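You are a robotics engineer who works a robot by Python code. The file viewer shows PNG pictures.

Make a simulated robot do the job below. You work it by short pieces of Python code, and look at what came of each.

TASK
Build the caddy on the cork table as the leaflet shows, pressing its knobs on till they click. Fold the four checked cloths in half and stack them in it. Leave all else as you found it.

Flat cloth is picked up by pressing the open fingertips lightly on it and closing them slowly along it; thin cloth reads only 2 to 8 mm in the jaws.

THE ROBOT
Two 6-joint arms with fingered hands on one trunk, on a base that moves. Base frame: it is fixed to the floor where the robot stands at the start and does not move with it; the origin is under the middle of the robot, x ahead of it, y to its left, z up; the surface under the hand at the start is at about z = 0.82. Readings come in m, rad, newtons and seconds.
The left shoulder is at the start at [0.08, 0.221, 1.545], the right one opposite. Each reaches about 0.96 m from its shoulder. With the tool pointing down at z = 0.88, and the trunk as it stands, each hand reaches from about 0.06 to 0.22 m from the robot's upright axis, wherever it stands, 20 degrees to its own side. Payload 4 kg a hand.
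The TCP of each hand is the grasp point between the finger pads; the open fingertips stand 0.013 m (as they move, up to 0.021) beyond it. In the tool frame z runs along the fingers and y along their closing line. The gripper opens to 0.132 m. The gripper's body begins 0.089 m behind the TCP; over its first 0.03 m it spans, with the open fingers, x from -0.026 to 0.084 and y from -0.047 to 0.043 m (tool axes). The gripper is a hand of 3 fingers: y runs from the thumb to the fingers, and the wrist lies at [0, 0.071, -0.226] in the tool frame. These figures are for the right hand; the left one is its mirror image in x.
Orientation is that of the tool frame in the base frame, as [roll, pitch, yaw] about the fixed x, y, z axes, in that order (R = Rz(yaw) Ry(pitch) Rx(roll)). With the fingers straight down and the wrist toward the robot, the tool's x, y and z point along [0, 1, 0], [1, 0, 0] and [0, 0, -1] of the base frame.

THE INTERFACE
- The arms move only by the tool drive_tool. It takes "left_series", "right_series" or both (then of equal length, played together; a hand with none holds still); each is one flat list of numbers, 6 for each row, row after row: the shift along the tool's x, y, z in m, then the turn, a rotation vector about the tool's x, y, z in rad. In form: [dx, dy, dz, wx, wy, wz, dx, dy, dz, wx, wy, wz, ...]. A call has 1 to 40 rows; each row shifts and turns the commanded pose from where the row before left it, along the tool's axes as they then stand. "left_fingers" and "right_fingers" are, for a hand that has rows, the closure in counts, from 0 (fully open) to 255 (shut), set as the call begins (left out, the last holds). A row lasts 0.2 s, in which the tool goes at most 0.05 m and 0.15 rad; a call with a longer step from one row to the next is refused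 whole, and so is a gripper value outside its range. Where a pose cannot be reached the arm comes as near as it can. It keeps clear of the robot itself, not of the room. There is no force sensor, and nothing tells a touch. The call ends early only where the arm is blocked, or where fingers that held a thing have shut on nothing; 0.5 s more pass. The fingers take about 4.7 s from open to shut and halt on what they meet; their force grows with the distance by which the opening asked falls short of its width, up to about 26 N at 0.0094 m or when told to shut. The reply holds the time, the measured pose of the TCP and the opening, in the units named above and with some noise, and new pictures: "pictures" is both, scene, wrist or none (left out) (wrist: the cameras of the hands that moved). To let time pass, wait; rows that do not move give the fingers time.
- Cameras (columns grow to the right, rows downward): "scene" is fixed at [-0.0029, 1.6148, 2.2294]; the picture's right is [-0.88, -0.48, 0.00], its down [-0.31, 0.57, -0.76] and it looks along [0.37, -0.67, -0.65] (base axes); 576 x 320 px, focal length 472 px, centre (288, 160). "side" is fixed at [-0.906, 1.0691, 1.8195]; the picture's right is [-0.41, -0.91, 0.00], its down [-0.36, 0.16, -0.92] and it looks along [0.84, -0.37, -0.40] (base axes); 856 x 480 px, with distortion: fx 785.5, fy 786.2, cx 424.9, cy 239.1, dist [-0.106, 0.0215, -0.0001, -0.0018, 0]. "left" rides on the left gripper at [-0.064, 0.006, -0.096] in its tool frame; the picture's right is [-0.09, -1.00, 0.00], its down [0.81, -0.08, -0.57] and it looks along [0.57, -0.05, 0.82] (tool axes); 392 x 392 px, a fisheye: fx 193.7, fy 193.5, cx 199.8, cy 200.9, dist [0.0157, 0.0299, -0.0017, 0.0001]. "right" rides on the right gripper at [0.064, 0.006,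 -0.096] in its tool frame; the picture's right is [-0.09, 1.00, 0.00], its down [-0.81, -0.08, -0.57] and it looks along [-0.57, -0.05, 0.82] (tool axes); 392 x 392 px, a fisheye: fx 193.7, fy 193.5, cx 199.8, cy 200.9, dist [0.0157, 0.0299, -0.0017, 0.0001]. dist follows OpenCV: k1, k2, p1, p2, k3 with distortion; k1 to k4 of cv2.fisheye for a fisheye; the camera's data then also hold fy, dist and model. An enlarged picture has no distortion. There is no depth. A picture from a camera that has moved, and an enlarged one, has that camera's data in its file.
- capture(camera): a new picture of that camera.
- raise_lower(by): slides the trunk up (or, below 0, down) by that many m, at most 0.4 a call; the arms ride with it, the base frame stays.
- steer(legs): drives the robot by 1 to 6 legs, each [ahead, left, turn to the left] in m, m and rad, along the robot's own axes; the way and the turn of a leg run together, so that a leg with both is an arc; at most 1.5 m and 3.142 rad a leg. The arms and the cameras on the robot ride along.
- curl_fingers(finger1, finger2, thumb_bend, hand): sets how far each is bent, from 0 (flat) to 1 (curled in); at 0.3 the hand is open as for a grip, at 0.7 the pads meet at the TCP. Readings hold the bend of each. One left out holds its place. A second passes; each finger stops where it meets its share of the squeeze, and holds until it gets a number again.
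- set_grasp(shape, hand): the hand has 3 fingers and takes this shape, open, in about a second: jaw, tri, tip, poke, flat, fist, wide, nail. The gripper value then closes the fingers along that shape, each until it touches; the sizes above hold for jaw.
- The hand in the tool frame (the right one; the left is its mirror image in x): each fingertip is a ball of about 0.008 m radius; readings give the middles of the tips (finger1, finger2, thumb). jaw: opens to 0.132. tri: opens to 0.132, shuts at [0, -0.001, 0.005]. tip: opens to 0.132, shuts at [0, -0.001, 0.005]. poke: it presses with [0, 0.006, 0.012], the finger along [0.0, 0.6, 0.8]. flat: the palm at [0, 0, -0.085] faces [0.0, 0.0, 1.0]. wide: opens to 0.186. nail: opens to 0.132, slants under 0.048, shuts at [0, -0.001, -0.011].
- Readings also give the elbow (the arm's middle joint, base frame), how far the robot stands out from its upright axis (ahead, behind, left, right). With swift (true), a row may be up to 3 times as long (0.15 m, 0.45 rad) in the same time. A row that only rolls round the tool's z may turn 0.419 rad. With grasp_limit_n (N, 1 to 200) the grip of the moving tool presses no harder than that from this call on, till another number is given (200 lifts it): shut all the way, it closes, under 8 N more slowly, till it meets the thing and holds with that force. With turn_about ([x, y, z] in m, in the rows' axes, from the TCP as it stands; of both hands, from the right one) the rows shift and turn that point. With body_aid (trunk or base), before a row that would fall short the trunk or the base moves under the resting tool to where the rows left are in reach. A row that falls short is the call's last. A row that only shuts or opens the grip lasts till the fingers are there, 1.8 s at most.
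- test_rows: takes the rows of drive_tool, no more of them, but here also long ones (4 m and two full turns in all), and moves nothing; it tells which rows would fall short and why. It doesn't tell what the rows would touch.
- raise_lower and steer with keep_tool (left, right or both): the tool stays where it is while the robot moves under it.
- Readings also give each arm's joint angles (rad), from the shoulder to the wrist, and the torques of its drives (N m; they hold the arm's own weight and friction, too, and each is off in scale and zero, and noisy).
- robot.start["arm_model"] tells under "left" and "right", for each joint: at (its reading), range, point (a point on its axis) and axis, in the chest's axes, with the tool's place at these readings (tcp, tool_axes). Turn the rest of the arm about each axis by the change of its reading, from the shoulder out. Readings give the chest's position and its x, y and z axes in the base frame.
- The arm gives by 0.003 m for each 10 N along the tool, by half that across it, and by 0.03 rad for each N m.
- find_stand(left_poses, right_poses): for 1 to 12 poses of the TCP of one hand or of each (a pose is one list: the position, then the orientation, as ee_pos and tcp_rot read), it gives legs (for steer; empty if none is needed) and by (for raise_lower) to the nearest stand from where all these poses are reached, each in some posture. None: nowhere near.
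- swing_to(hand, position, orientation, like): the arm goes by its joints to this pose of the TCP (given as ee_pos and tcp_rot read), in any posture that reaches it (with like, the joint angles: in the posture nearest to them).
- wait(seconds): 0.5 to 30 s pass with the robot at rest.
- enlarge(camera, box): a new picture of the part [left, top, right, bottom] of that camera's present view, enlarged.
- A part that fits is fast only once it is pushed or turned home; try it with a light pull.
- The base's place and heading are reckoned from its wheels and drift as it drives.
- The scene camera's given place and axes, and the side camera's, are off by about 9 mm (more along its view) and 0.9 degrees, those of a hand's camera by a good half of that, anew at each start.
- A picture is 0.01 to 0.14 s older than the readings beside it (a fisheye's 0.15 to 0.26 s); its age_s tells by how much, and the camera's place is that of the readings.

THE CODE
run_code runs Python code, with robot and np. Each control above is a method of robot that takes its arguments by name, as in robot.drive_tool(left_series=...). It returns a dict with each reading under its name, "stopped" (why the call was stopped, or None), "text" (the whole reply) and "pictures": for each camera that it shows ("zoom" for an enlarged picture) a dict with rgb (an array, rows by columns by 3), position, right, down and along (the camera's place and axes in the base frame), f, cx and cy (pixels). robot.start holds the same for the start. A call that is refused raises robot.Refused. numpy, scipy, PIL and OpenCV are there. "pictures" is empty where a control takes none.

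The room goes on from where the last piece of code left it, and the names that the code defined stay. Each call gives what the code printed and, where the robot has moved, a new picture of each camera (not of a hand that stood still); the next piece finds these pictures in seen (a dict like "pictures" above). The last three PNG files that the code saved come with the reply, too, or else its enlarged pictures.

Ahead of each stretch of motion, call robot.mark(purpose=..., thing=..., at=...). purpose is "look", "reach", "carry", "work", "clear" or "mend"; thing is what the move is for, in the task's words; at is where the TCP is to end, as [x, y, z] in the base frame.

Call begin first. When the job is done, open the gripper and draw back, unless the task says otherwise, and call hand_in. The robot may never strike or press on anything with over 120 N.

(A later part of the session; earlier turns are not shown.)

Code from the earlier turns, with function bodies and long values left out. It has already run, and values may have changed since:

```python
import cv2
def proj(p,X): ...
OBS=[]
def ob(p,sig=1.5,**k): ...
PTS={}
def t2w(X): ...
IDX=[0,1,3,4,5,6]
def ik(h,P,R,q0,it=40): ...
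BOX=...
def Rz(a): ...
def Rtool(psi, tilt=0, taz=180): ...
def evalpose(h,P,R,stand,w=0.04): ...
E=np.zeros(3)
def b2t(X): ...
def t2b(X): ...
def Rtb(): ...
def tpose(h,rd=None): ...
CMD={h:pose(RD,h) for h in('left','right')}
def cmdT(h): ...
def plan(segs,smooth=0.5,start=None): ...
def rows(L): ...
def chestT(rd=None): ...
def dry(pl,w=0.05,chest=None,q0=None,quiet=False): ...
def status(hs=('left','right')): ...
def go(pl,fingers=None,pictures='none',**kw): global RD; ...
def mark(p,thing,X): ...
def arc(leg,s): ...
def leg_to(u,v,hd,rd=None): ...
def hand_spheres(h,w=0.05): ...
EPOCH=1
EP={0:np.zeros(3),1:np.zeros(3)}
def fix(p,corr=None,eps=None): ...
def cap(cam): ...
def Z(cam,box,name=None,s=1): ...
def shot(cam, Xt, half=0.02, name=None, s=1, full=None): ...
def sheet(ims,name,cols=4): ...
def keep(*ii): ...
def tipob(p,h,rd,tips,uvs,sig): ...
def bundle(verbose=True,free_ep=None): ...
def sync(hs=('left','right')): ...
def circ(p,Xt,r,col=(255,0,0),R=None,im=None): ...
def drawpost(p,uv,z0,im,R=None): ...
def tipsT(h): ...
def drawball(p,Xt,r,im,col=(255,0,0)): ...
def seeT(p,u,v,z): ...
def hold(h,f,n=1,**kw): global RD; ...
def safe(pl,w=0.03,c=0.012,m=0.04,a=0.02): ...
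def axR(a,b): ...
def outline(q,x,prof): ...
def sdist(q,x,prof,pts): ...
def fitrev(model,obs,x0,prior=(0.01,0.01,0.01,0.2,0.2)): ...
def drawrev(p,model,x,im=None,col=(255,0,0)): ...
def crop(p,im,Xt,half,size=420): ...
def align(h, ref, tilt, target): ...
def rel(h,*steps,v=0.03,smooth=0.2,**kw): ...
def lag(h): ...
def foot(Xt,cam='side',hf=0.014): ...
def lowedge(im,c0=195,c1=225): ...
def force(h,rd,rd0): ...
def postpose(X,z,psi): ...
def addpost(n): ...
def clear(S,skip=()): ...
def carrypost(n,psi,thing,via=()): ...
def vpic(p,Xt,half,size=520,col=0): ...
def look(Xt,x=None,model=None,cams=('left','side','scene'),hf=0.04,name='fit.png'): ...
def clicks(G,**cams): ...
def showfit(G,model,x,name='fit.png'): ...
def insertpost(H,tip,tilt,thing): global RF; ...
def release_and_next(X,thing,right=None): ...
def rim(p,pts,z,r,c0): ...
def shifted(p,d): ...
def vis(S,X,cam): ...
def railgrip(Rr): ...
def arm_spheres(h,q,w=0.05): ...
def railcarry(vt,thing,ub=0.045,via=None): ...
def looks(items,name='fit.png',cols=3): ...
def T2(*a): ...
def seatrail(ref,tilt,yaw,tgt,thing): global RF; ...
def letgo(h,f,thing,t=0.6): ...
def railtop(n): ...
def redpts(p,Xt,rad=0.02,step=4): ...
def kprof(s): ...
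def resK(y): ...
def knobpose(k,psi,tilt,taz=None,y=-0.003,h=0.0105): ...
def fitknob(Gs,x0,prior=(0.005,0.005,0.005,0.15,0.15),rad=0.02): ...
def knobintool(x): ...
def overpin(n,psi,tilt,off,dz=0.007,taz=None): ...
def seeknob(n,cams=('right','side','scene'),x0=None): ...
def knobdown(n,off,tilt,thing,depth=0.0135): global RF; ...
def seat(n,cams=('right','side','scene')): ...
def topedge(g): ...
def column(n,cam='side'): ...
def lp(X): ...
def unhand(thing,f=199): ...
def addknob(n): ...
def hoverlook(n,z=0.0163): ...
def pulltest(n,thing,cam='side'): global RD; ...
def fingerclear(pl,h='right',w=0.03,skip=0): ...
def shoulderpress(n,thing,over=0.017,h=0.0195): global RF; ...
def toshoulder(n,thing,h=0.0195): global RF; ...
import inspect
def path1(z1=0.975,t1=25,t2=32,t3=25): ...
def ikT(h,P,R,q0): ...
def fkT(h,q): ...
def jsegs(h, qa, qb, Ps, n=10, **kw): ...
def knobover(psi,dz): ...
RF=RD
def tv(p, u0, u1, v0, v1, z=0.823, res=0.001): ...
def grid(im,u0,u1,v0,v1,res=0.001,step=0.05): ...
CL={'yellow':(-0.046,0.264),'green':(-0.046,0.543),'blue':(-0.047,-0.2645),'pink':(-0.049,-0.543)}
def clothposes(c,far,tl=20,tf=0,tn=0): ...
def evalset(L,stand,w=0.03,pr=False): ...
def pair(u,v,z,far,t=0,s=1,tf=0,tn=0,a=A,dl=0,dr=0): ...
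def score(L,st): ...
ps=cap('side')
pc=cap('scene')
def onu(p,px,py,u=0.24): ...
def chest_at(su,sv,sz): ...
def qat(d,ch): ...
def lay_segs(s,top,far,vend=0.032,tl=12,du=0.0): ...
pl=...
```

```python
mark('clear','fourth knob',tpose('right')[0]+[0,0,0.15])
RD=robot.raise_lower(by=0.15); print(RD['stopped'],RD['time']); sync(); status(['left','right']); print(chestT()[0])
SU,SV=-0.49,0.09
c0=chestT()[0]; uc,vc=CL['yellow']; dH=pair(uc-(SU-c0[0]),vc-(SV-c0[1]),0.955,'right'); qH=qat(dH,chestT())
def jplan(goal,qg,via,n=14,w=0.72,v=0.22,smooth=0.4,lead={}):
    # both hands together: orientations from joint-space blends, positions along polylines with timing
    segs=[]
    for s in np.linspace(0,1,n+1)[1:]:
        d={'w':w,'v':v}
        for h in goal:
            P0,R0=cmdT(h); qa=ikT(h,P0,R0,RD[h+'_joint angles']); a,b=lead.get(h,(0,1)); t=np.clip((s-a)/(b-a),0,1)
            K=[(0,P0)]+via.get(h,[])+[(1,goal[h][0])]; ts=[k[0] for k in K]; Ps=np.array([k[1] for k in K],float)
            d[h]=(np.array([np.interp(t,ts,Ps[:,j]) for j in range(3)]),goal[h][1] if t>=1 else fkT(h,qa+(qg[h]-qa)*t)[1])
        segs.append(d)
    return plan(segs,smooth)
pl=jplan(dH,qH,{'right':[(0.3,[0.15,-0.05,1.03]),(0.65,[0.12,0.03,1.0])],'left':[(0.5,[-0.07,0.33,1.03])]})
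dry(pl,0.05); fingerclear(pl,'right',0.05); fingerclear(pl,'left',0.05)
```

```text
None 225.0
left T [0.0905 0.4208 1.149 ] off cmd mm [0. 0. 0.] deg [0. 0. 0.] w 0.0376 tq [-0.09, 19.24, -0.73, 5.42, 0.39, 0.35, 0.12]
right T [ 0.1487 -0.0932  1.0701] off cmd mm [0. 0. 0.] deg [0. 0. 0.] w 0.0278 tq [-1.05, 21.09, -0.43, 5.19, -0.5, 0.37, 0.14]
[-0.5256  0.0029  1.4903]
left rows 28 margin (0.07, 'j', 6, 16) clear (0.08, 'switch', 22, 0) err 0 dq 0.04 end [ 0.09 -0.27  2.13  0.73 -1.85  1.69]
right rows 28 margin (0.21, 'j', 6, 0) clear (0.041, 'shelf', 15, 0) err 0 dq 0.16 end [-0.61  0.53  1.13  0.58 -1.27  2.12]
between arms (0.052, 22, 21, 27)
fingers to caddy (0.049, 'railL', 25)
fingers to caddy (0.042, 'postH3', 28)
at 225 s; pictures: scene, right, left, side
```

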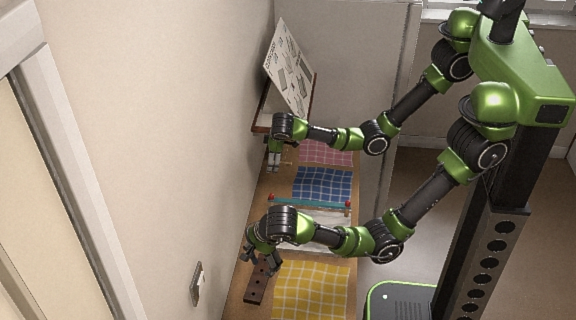

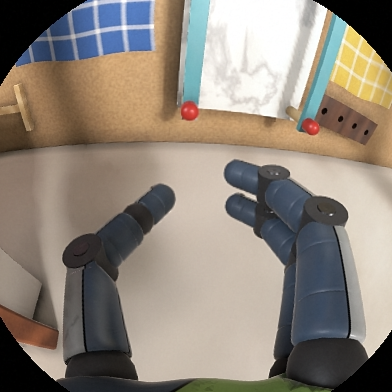

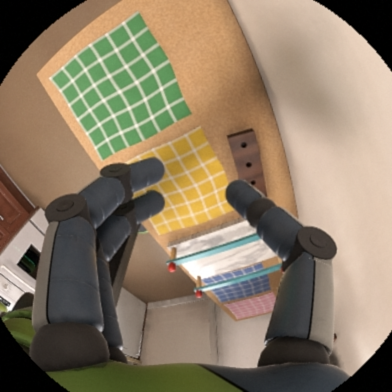

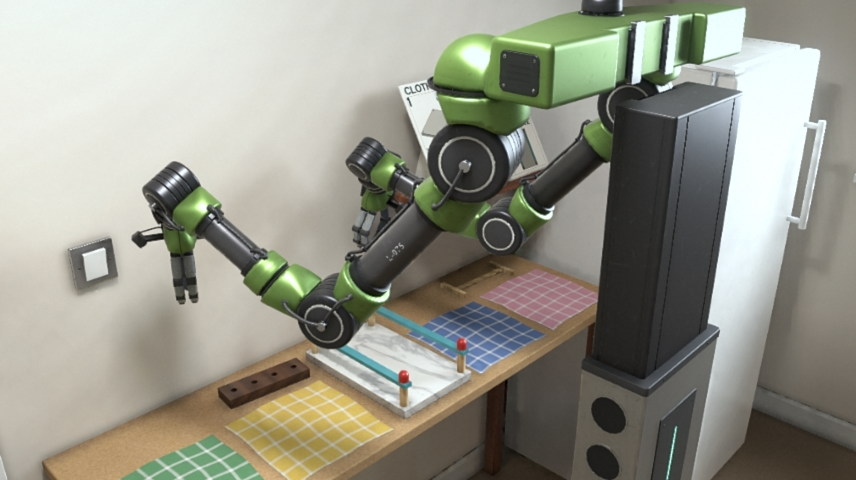

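```python
PL,PS,PC=cap('left'),cap('side'),cap('scene')
zl=Z('left',[40,0,250,210],None,2); zs=Z('side',[215,365,405,480],None,1); zb=Z('side',[410,255,620,380],None,1)
a=grid(tv(zl,-0.22,0.13,0.10,0.72,res=0.0007),-0.22,0.13,0.10,0.72,0.0007); b=grid(tv(zs,-0.22,0.13,0.10,0.72,res=0.0007),-0.22,0.13,0.10,0.72,0.0007)
c=grid(tv(zb,-0.22,0.13,-0.72,-0.10,res=0.0007),-0.22,0.13,-0.72,-0.10,0.0007); d=grid(tv(Z('scene',[260,120,400,215],None,2),-0.22,0.13,-0.72,-0.10,res=0.0007),-0.22,0.13,-0.72,-0.10,0.0007)
sheet([a,c,b,d],'top.png',2); print(a.shape)
```

```text
(500, 886, 3)
at 225 s; pictures: top.png
```

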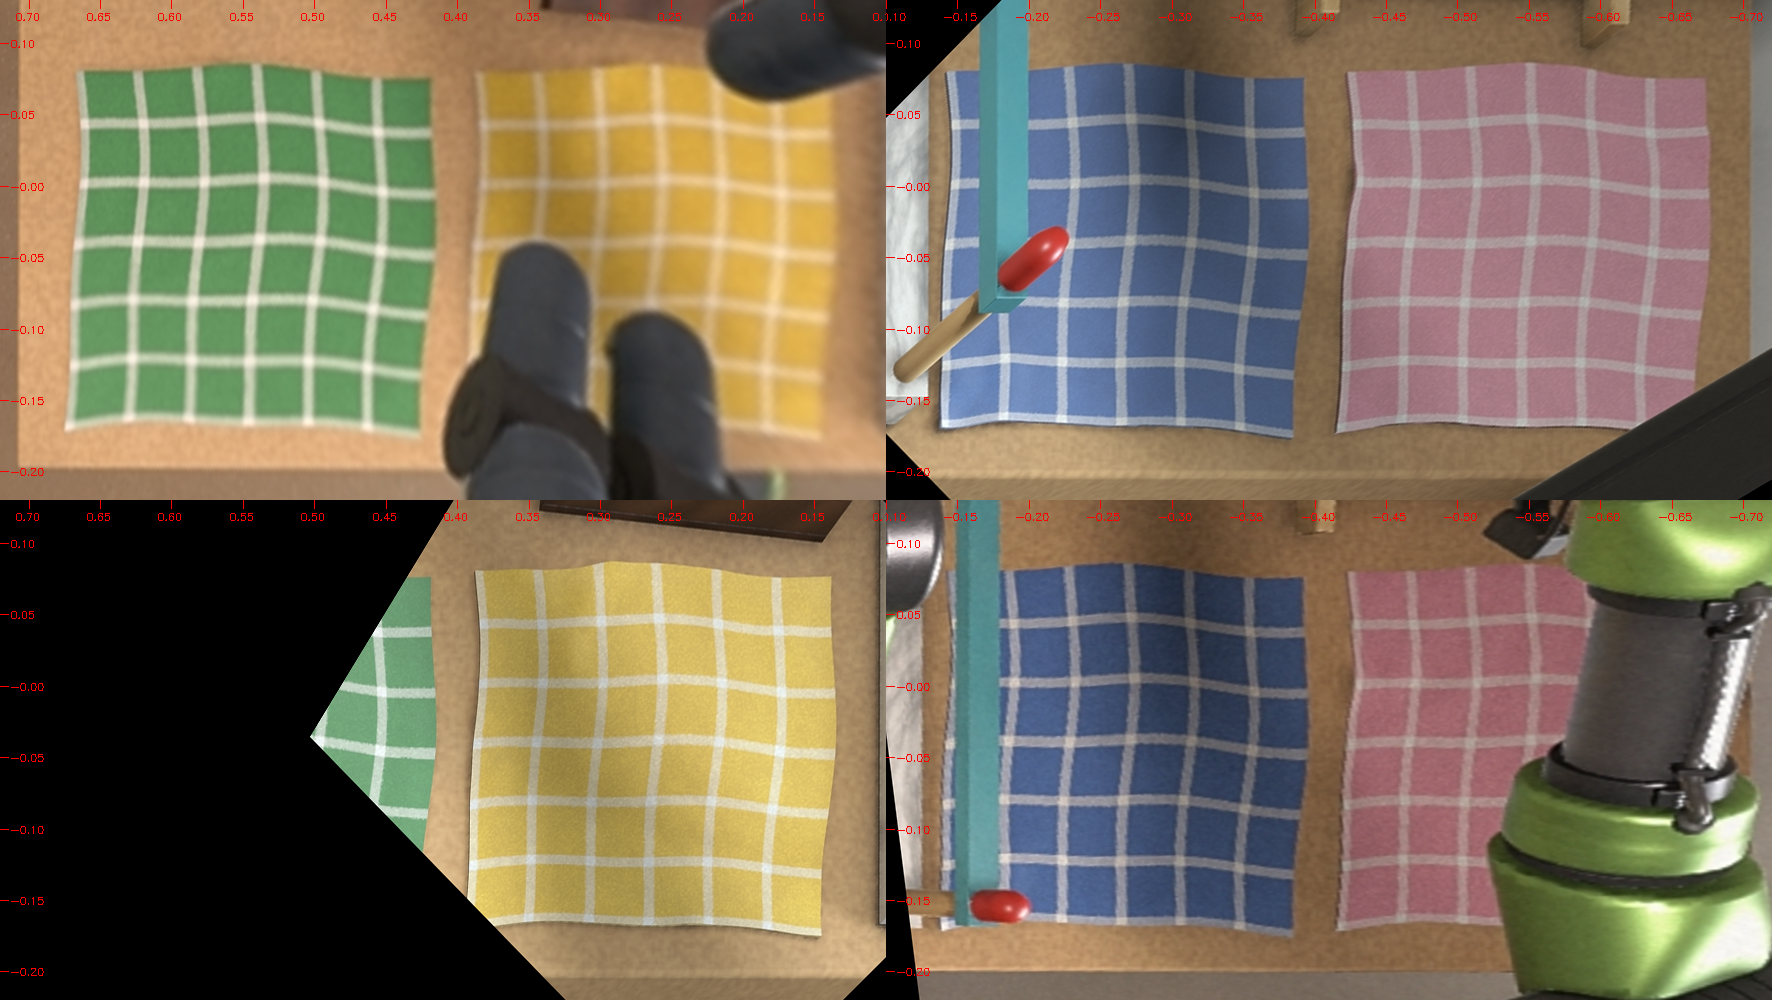

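```python
CL={'yellow':(-0.041,0.265),'green':(-0.041,0.5447),'blue':(-0.041,-0.2655),'pink':(-0.041,-0.546)}
uc,vc=CL['yellow']; dH=pair(uc-(SU-c0[0]),vc-(SV-c0[1]),0.955,'right'); qH=qat(dH,chestT())
pl=jplan(dH,qH,{'right':[(0.3,[0.15,-0.05,1.03]),(0.65,[0.12,0.03,1.0])],'left':[(0.5,[-0.06,0.32,1.01])]})
fingerclear(pl,'right',0.05); fingerclear(pl,'left',0.05)
def trows(pl):
    r=robot.test_rows(**{h+'_series':rows(pl[h]) for h in pl}); print(r['text'][:500])
trows(pl)
if safe(pl,0.05):
    mark('reach','yellow cloth',dH['right'][0]); go(pl,fingers={'left':158,'right':158})
    print(RD['left_fingertips'],RD['right_fingertips'],RD['stands out'])
```

```text
fingers to caddy (0.05, 'railL', 25)
fingers to caddy (0.041, 'postH3', 28)
every row is in reach
left fingertips at the last pose, as now bent (base frame): [[0.316, 0.65, 0.952], [0.293, 0.642, 0.952], [0.325, 0.596, 0.953]]
right fingertips at the last pose, as now bent (base frame): [[0.51, 0.679, 0.949], [0.488, 0.67, 0.949], [0.481, 0.718, 0.951]]
left rows 28 margin (0.12, 'j', 6, 17) clear (0.08, 'switch', 22, 0) err 0 dq 0.04 end [ 0.1  -0.26  2.12  0.73 -1.85  1.69]
right rows 28 margin (0.21, 'j', 6, 0) clear (0.041, 'shelf', 15, 0) err 0 dq 0.16 end [-0.61  0.55  1.1   0.59 -1.26  2.11]
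between arms (0.052, 22, 21, 27)
left T [-0.171   0.1762  0.957 ] off cmd mm [ 0.6 -1.7  2. ] deg [-0.21  0.29 -0.05] w 0.0506 tq [0.25, 3.67, -1.29, 6.49, 0.59, 0.07, 0.14]
right T [0.0198 0.1783 0.9556] off cmd mm [1.5 0.4 0.6] deg [-0.09  0.11 -0.26] w 0.0488 tq [-1.1, 19.88, -0.43, 6.04, 0.27, 0.52, 0.08]
[[-0.0116, 0.0331, 0.0042], [0.0121, 0.0333, 0.0048], [0.0002, -0.0341, 0.0046]] [[0.012, 0.0331, 0.0063], [-0.0118, 0.0331, 0.0055], [0.0004, -0.034, 0.0042]] [0.64, 0.29, 0.3, 0.32]
at 232 s; pictures: scene, right, left, side
```

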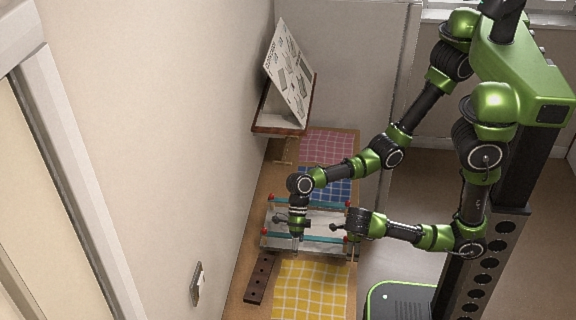

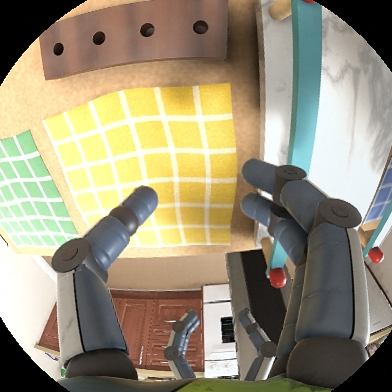

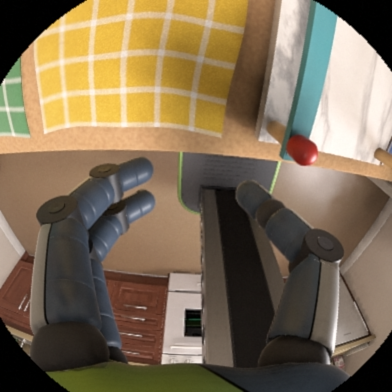

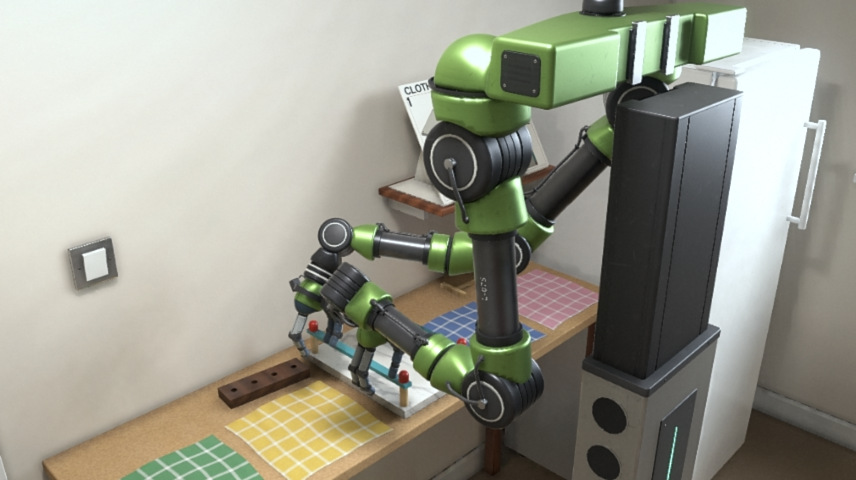

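```python
def sidestep(su,sv,purpose,thing):
    global RD,EPOCH
    c,C=chestT(); d=np.array([su-c[0],sv-c[1],0]); hd=np.degrees(np.arctan2(C[1,0],C[0,0])); leg=(d@Rz(hd))[:2]
    old={h:(cmdT(h)[0]-c,cmdT(h)[1]) for h in('left','right')}
    mark(purpose,thing,tpose('right')[0]+d)
    RD=robot.steer(legs=[[float(leg[0]),float(leg[1]),0.0]]); print(RD['stopped'],RD['time'])
    EPOCH+=1; EP[EPOCH]=E.copy()
    c2,C2=chestT()
    for h in old: CMD[h]=(t2b(c2+C2@C.T@old[h][0]),Rtb()@C2@C.T@old[h][1])
    print(np.round(c2,4),round(np.degrees(np.arctan2(C2[1,0],C2[0,0])),2)); status(['left','right'])
sidestep(SU,SV,'reach','yellow cloth')
def tops(cams,u0,u1,v0,v1,z=0.823,res=0.0007,marks=(),name='top.png',cols=2):
    ims=[]
    for c in cams:
        p=cap(c); cs=[[u,v,z] for u in(u0,u1) for v in(v0,v1)]; uv=proj(fix(p),t2w(np.array(cs))); Hh,W=p['rgb'].shape[:2]
        if c in('side','scene'):
            lo=np.clip(uv.min(0),0,[W,Hh]); hi=np.clip(uv.max(0),0,[W,Hh]); p=Z(c,[*map(float,lo),*map(float,hi)],None,1 if c=='side' else 2)
        im=grid(tv(p,u0,u1,v0,v1,z,res),u0,u1,v0,v1,res)
        for m in marks: cv2.drawMarker(im,(int(round((v1-m[1])/res)),int(round((u1-m[0])/res))),(255,0,0),cv2.MARKER_CROSS,14,1)
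        ims.append(im)
    sheet(ims,name,cols)
YM=[(0.081,0.3865),(0.077,0.138),(-0.175,0.145),(-0.171,0.3935),(0.054,0.263),(-0.136,0.269)]
tops(('right','left','side'),-0.22,0.13,0.08,0.45,marks=YM,cols=3)
```

```text
None 233.6
[-0.491   0.087   1.4902] 0.01
left T [-0.1354  0.2603  0.9572] off cmd mm [-0.  -2.7  1.7] deg [-0.17  0.21  0.03] w 0.0506 tq [0.59, 4.09, -0.95, 5.91, 0.65, -0.06, 0.06]
right T [0.0561 0.2631 0.956 ] off cmd mm [1.5 0.1 0.4] deg [-0.05  0.15 -0.18] w 0.0488 tq [-1.64, 20.66, -0.36, 5.65, 0.33, 0.58, 0.06]
at 234 s; pictures: scene, right, left, side, top.png
```

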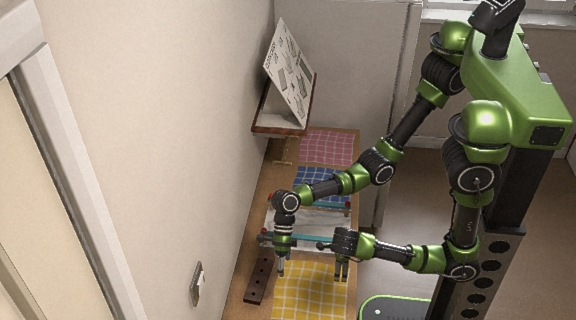

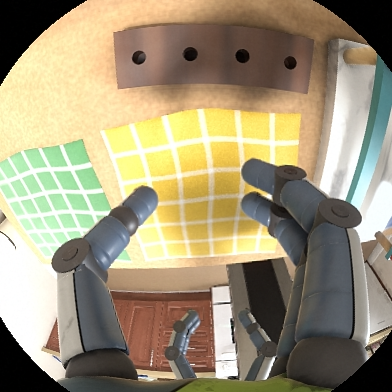

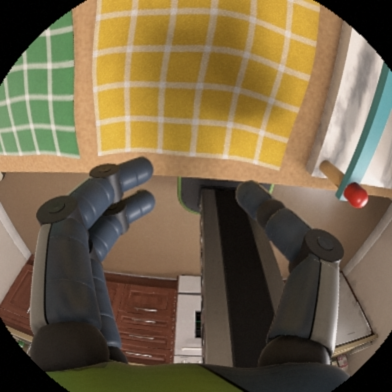

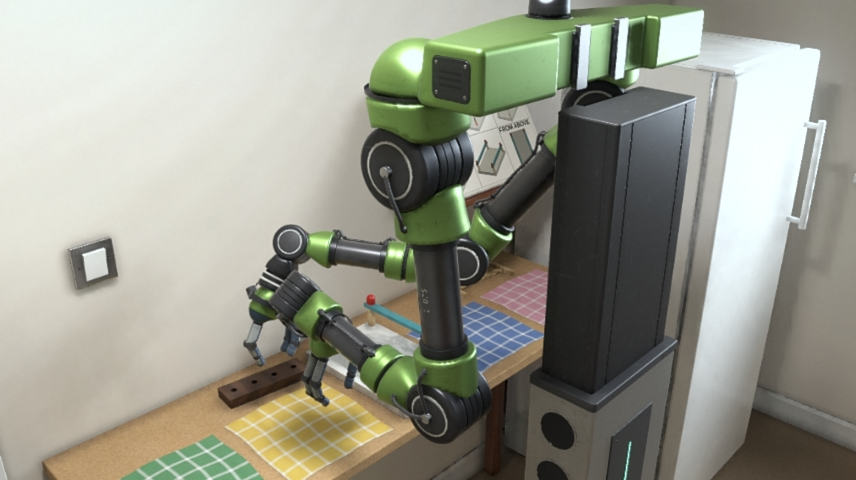

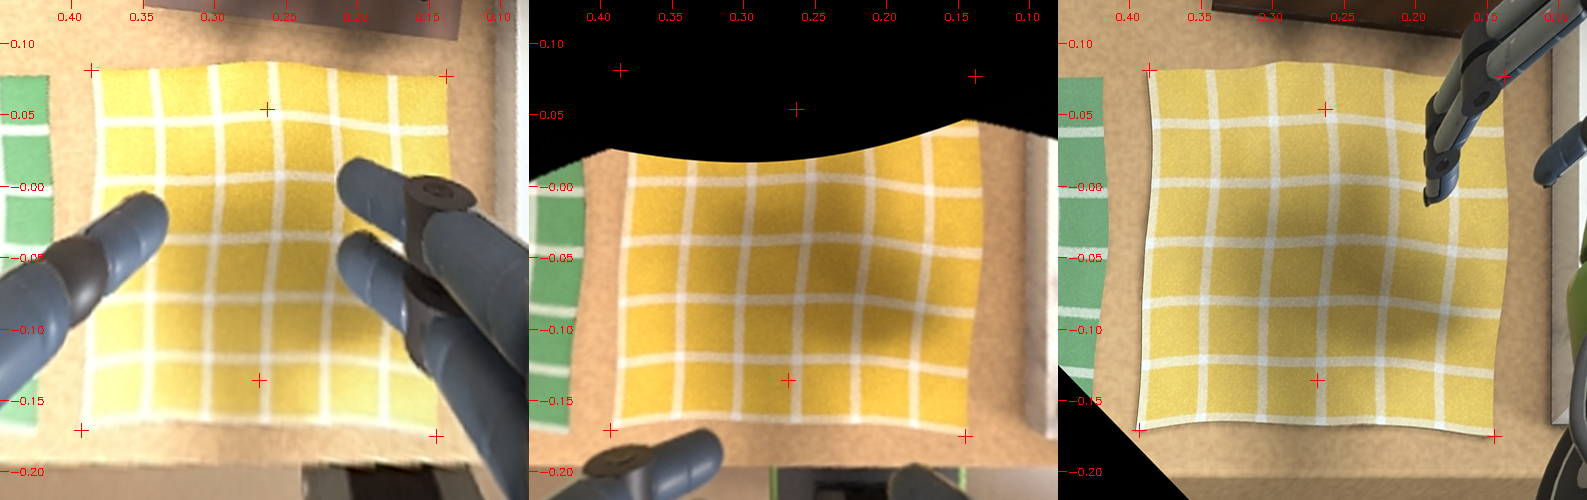

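```python
def pinchposes(pts,z,tr=1.2):
    R={'left':Rtool(90),'right':Rtool(-90,tr,90)}
    return {h:(np.array([*pts[h],z])-lag(h)*[1,1,0],R[h]) for h in pts}
def down(pts,thing,zc=0.8335,zs=0.845):
    global RF,LG
    RF=RD; LG={h:lag(h) for h in pts}; d1=pinchposes(pts,zs); d2=pinchposes(pts,zc)
    pl=plan([dict(d1,v=0.11),dict(d2,v=0.02)],0.3)
    if safe(pl,0.05):
        mark('reach',thing,d2['right'][0]); go(pl)
        for h in pts: print(h,'lag change',np.round((lag(h)-LG[h])*1000,1),'tips',np.round(tipsT(h),4).tolist())
def hands(hf=0.06,cams=('right','left'),name='fit.png',extra=()):
    ims=[]
    for h in cams:
        P,R=tpose(h); X=P+R@[0,0,0.005]; g=shot(h,X,hf*1.15,s=2); ims.append(crop(g,g['rgb'],X,hf,600))
    for c,X,f in extra:
        g=shot(c,X,f*1.1,s=1 if c=='side' else 2); ims.append(crop(g,g['rgb'],X,f,600))
    sheet(ims,name,2)
down({'right':(0.054,0.2615),'left':(-0.135,0.2665)},'yellow cloth')
hands(extra=[('side',np.array([-0.04,0.265,0.84]),0.16),('scene',np.array([-0.04,0.265,0.84]),0.16)])
```

```text
left rows 10 margin (0.15, 'j', 6, 0) clear (0.089, 'table', 18, 10) err 0 dq 0.06 end [ 0.12 -0.25  1.76  0.69 -1.6   1.44]
right rows 10 margin (0.39, 'j', 4, 10) clear (0.03, 'holder', 1, 9) err 0 dq 0.13 end [-0.61  0.72  0.42  0.74 -0.86  1.77]
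between arms (0.052, 22, 21, 3)
left T [-0.1353  0.2672  0.8354] off cmd mm [-0.3 -2.   1.9] deg [-0.09  0.29  0.06] w 0.0506 tq [-0.36, 3.8, -0.77, 5.57, 0.5, 0.12, 0.1]
right T [0.0545 0.2636 0.8352] off cmd mm [1.9 2.2 1.7] deg [ 0.31  0.29 -0.03] w 0.0488 tq [0.18, 19.88, -0.25, 3.57, -0.28, 0.88, -0.17]
right lag change [0.5 2.1 1.3] tips [[0.0664, 0.2304, 0.8294], [0.0426, 0.2304, 0.8303], [0.0549, 0.2975, 0.8305]]
left lag change [-0.3  0.7  0.2] tips [[-0.1237, 0.3003, 0.8311], [-0.1474, 0.3005, 0.8306], [-0.1355, 0.2331, 0.8309]]
at 236 s; pictures: scene, right, left, side, fit.png
```

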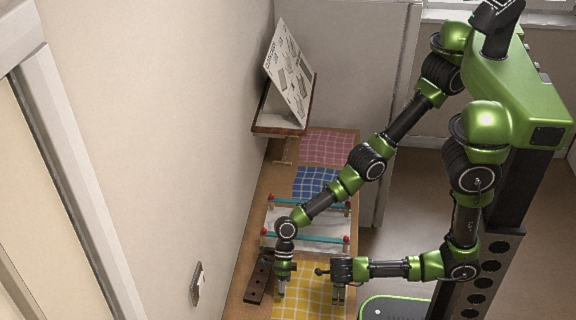

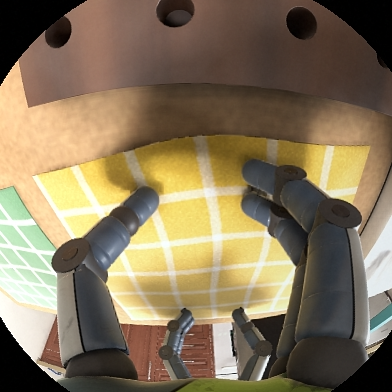

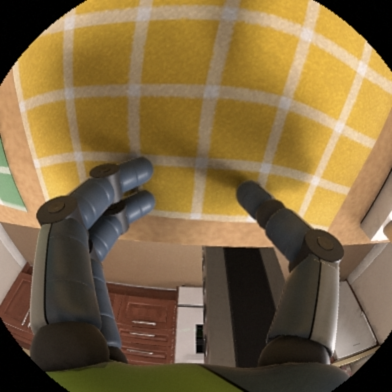

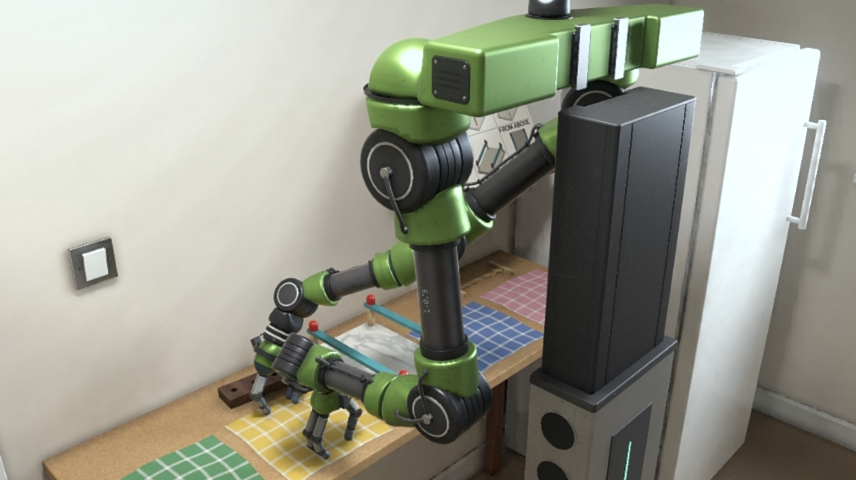

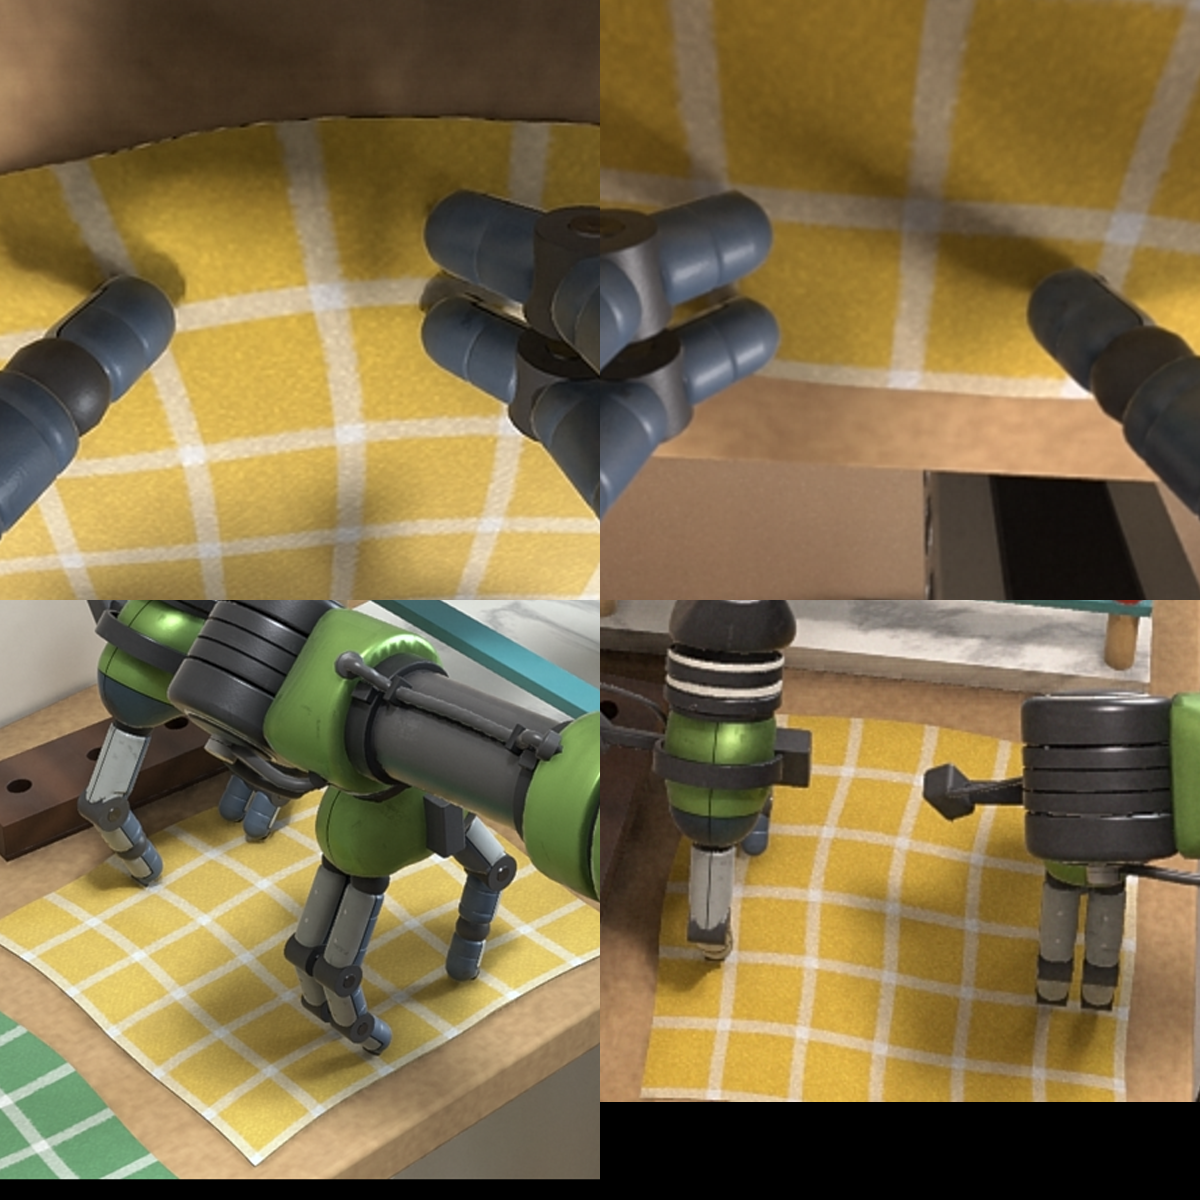

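```python
def rel2(dl,dr=None,v=0.03,smooth=0.2,**kw):
    dr=dl if dr is None else dr
    return go(plan([dict(left=(cmdT('left')[0]+dl,None),right=(cmdT('right')[0]+dr,None),v=v)],smooth),**kw)
def hold2(f,n=1,**kw):
    global RD
    RD=robot.drive_tool(left_series=[0.]*(6*n),right_series=[0.]*(6*n),left_fingers=int(f),right_fingers=int(f),pictures='none',**kw)
    if RD['stopped']: print('STOPPED',RD['stopped'])
    status(['left','right']); print(RD['left_fingertips'],RD['right_fingertips'],RD['time'])
R0_=RD; mark('reach','yellow cloth',cmdT('right')[0]-[0,0,0.0012])
rel2([0,0,-0.0025],[0,0,-0.0012]); print([(h,force(h,RD,R0_),np.round(tipsT(h)[:,2],4)) for h in('left','right')])
ok=all(lag(h)[2]-LG[h][2]>0.0009 for h in LG); print(ok)
if ok:
    mark('work','yellow cloth (pinch)',cmdT('right')[0]); hold2(255)
hands(extra=[('side',np.array([-0.04,0.265,0.84]),0.16),('scene',np.array([-0.04,0.265,0.84]),0.16)])
```

```text
left T [-0.1352  0.2674  0.8351] off cmd mm [-0.2 -1.8  4.1] deg [0.09 0.23 0.17] w 0.05 tq [0.07, 2.56, -0.29, 4.11, 0.22, 0.24, 0.04]
right T [0.0545 0.2634 0.8348] off cmd mm [1.9 1.9 2.5] deg [ 0.31  0.4  -0.03] w 0.05 tq [-1.06, 18.86, -0.32, 3.16, -0.31, 0.95, -0.1]
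[('left', array([4.5, 4.4]), array([0.8309, 0.8304, 0.8304])), ('right', array([1.7, 1.2]), array([0.8302, 0.8299, 0.8301]))]
True
left T [-0.1351  0.267   0.8329] off cmd mm [-0.2 -2.1  1.9] deg [-0.21  0.17  0.06] w 0.0112 tq [-0.14, 3.27, -1.13, 5.89, 0.5, -0.29, 0.25]
right T [0.0552 0.2634 0.8344] off cmd mm [2.6 2.  2.1] deg [ 0.08  0.29 -0.15] w 0.0068 tq [-0.71, 18.79, -0.33, 2.94, -0.15, 0.79, -0.1]
[[-0.0126, 0.0112, 0.0028], [0.012, 0.0089, 0.0024], [-0.0003, -0.0044, 0.0005]] [[0.0121, -0.0009, 0.0005], [-0.0126, -0.0036, 0.0028], [-0.0006, -0.0094, -0.0004]] 240.7
at 241 s; pictures: scene, right, left, side, fit.png
```

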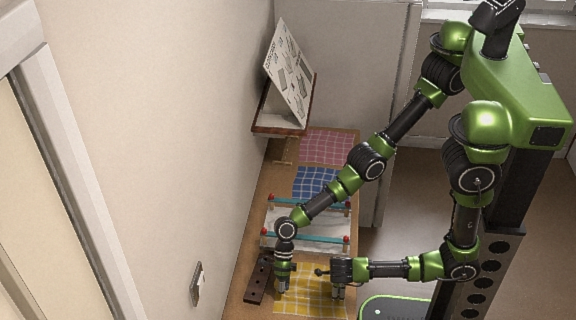

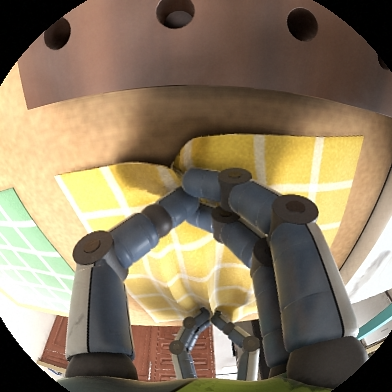

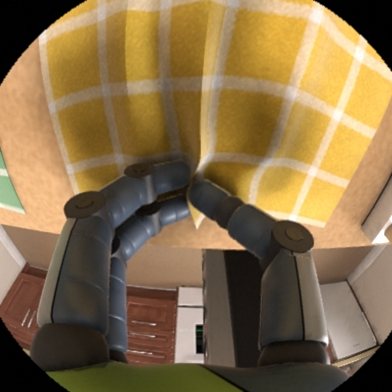

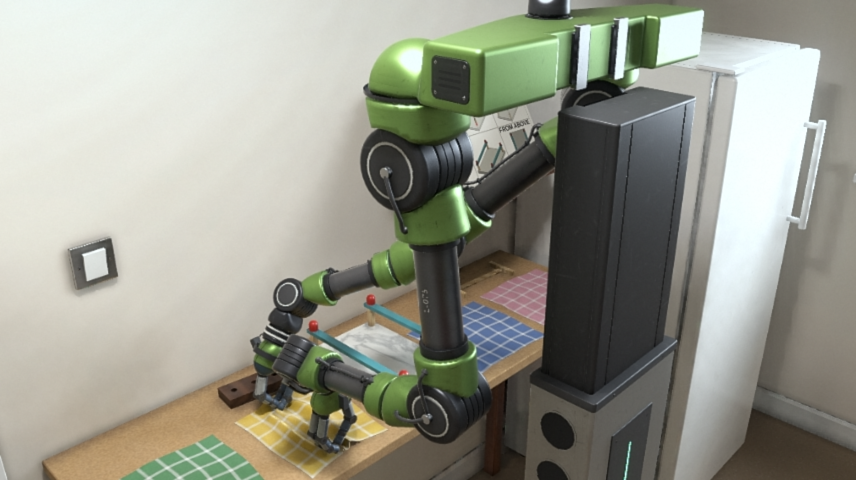

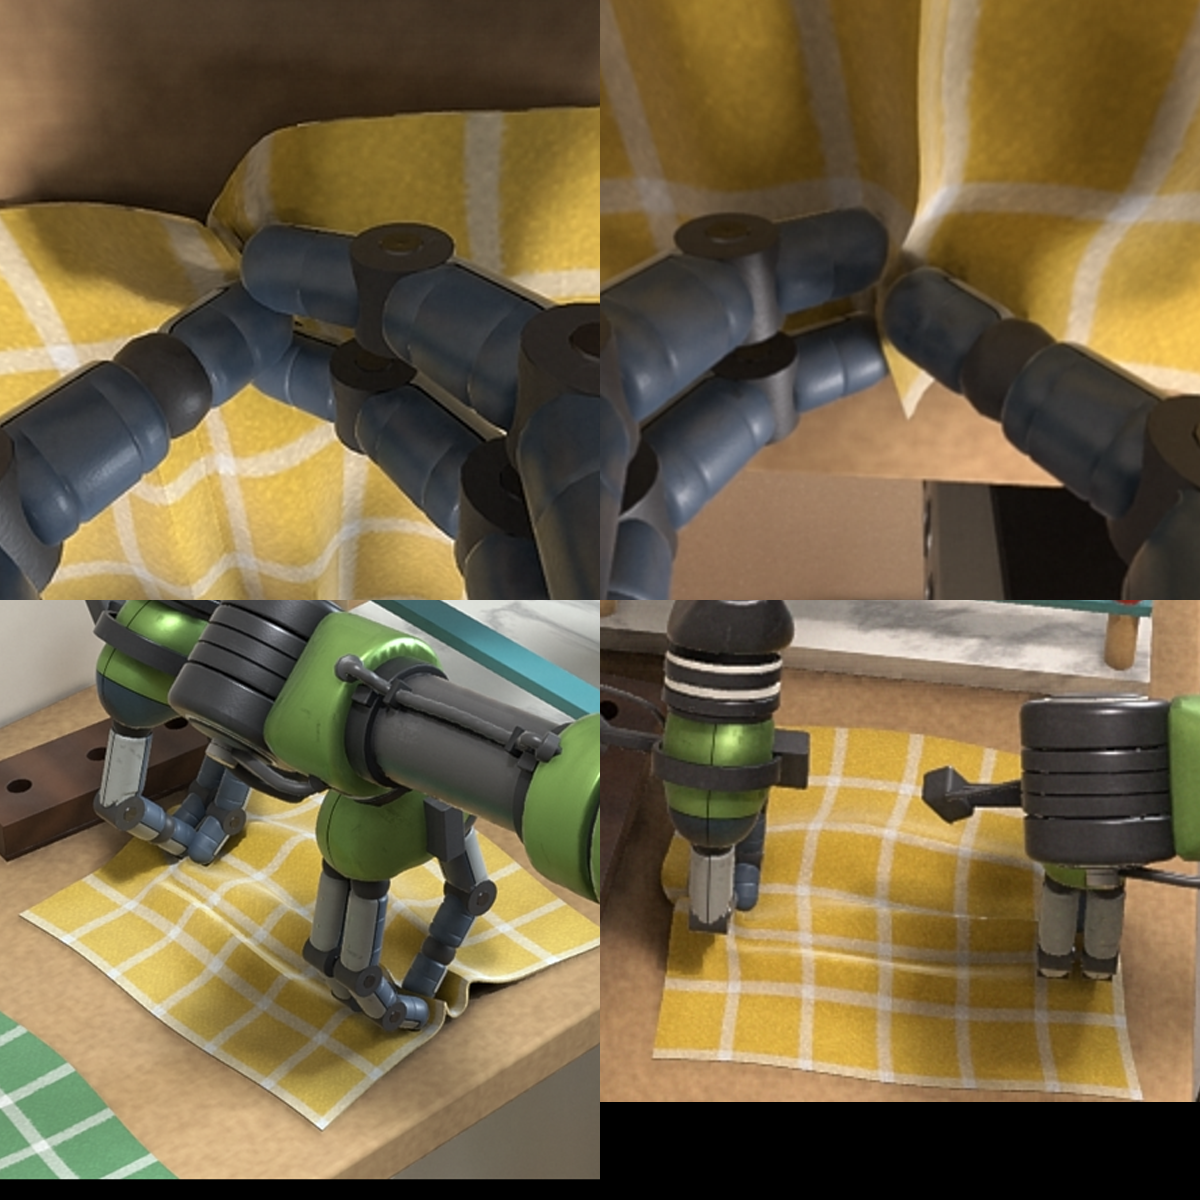

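```python
tops(('right','left','side','scene'),-0.22,0.13,0.10,0.43,marks=YM,cols=4,res=0.0008)
ims=[]
for c,X,f in(('side',[0.054,0.268,0.83],0.055),('side',[-0.14,0.265,0.83],0.055),('scene',[0.054,0.268,0.83],0.055),('right',[0.06,0.268,0.83],0.035),('left',[0.054,0.268,0.83],0.06),('right',[-0.135,0.265,0.83],0.06)):
    X=np.array(X); g=shot(c,X,f*1.1,s=1 if c=='side' else 2)
    if g is not None: ims.append(crop(g,g['rgb'],X,f,560))
sheet(ims,'fit.png',3)
```

```text
at 241 s; pictures: top.png, fit.png
```

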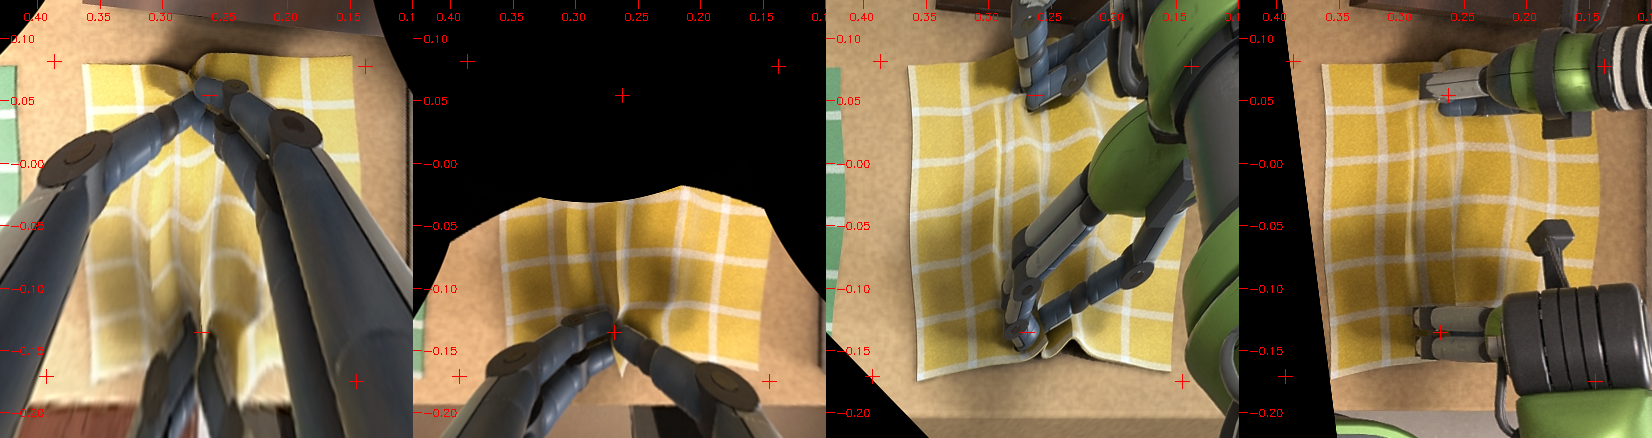

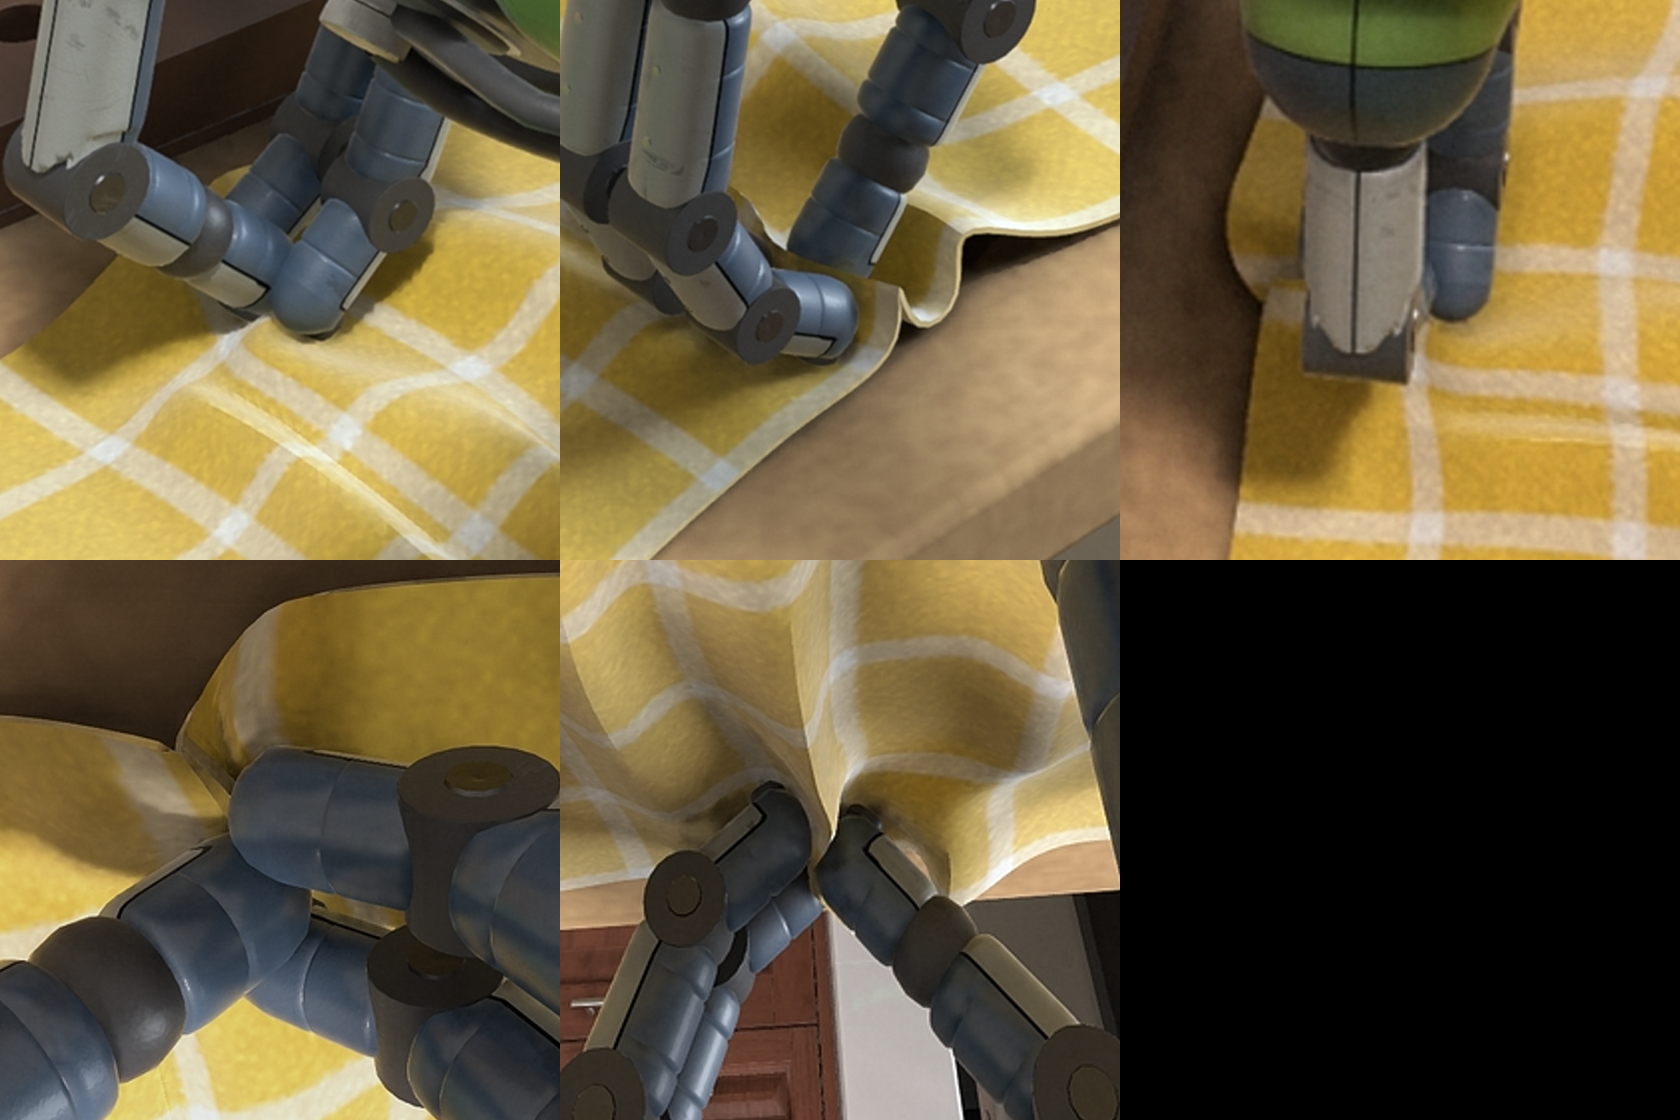

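```python
P,R=cmdT('right'); mark('mend','yellow cloth',P+[0,0,0.022])
go(plan([dict(right=(P+[0,-0.003,0.022],R),v=0.04)],0.2),fingers={'right':185})
print(RD['right_fingertips'],RD['left_width'])
tops(('right','side','scene'),-0.22,0.13,0.10,0.43,marks=YM,cols=3,res=0.0007)
ims=[]
for c,X,f in(('side',[0.054,0.262,0.83],0.06),('scene',[0.054,0.262,0.83],0.06),('right',[0.06,0.262,0.83],0.05)):
    X=np.array(X); g=shot(c,X,f*1.1,s=1 if c=='side' else 2)
    if g is not None: ims.append(crop(g,g['rgb'],X,f,560))
sheet(ims,'fit.png',3)
```

```text
right T [0.0548 0.2593 0.8531] off cmd mm [ 2.2  0.8 -1.2] deg [-0.09  0.29 -0.15] w 0.036 tq [-0.84, 20.36, -0.28, 5.48, 0.18, 0.32, 0.15]
[[0.0122, 0.0262, 0.0049], [-0.0124, 0.0256, 0.0054], [-0.0003, -0.0287, 0.0047]] 0.011
at 242 s; pictures: scene, right, side, top.png, fit.png
```

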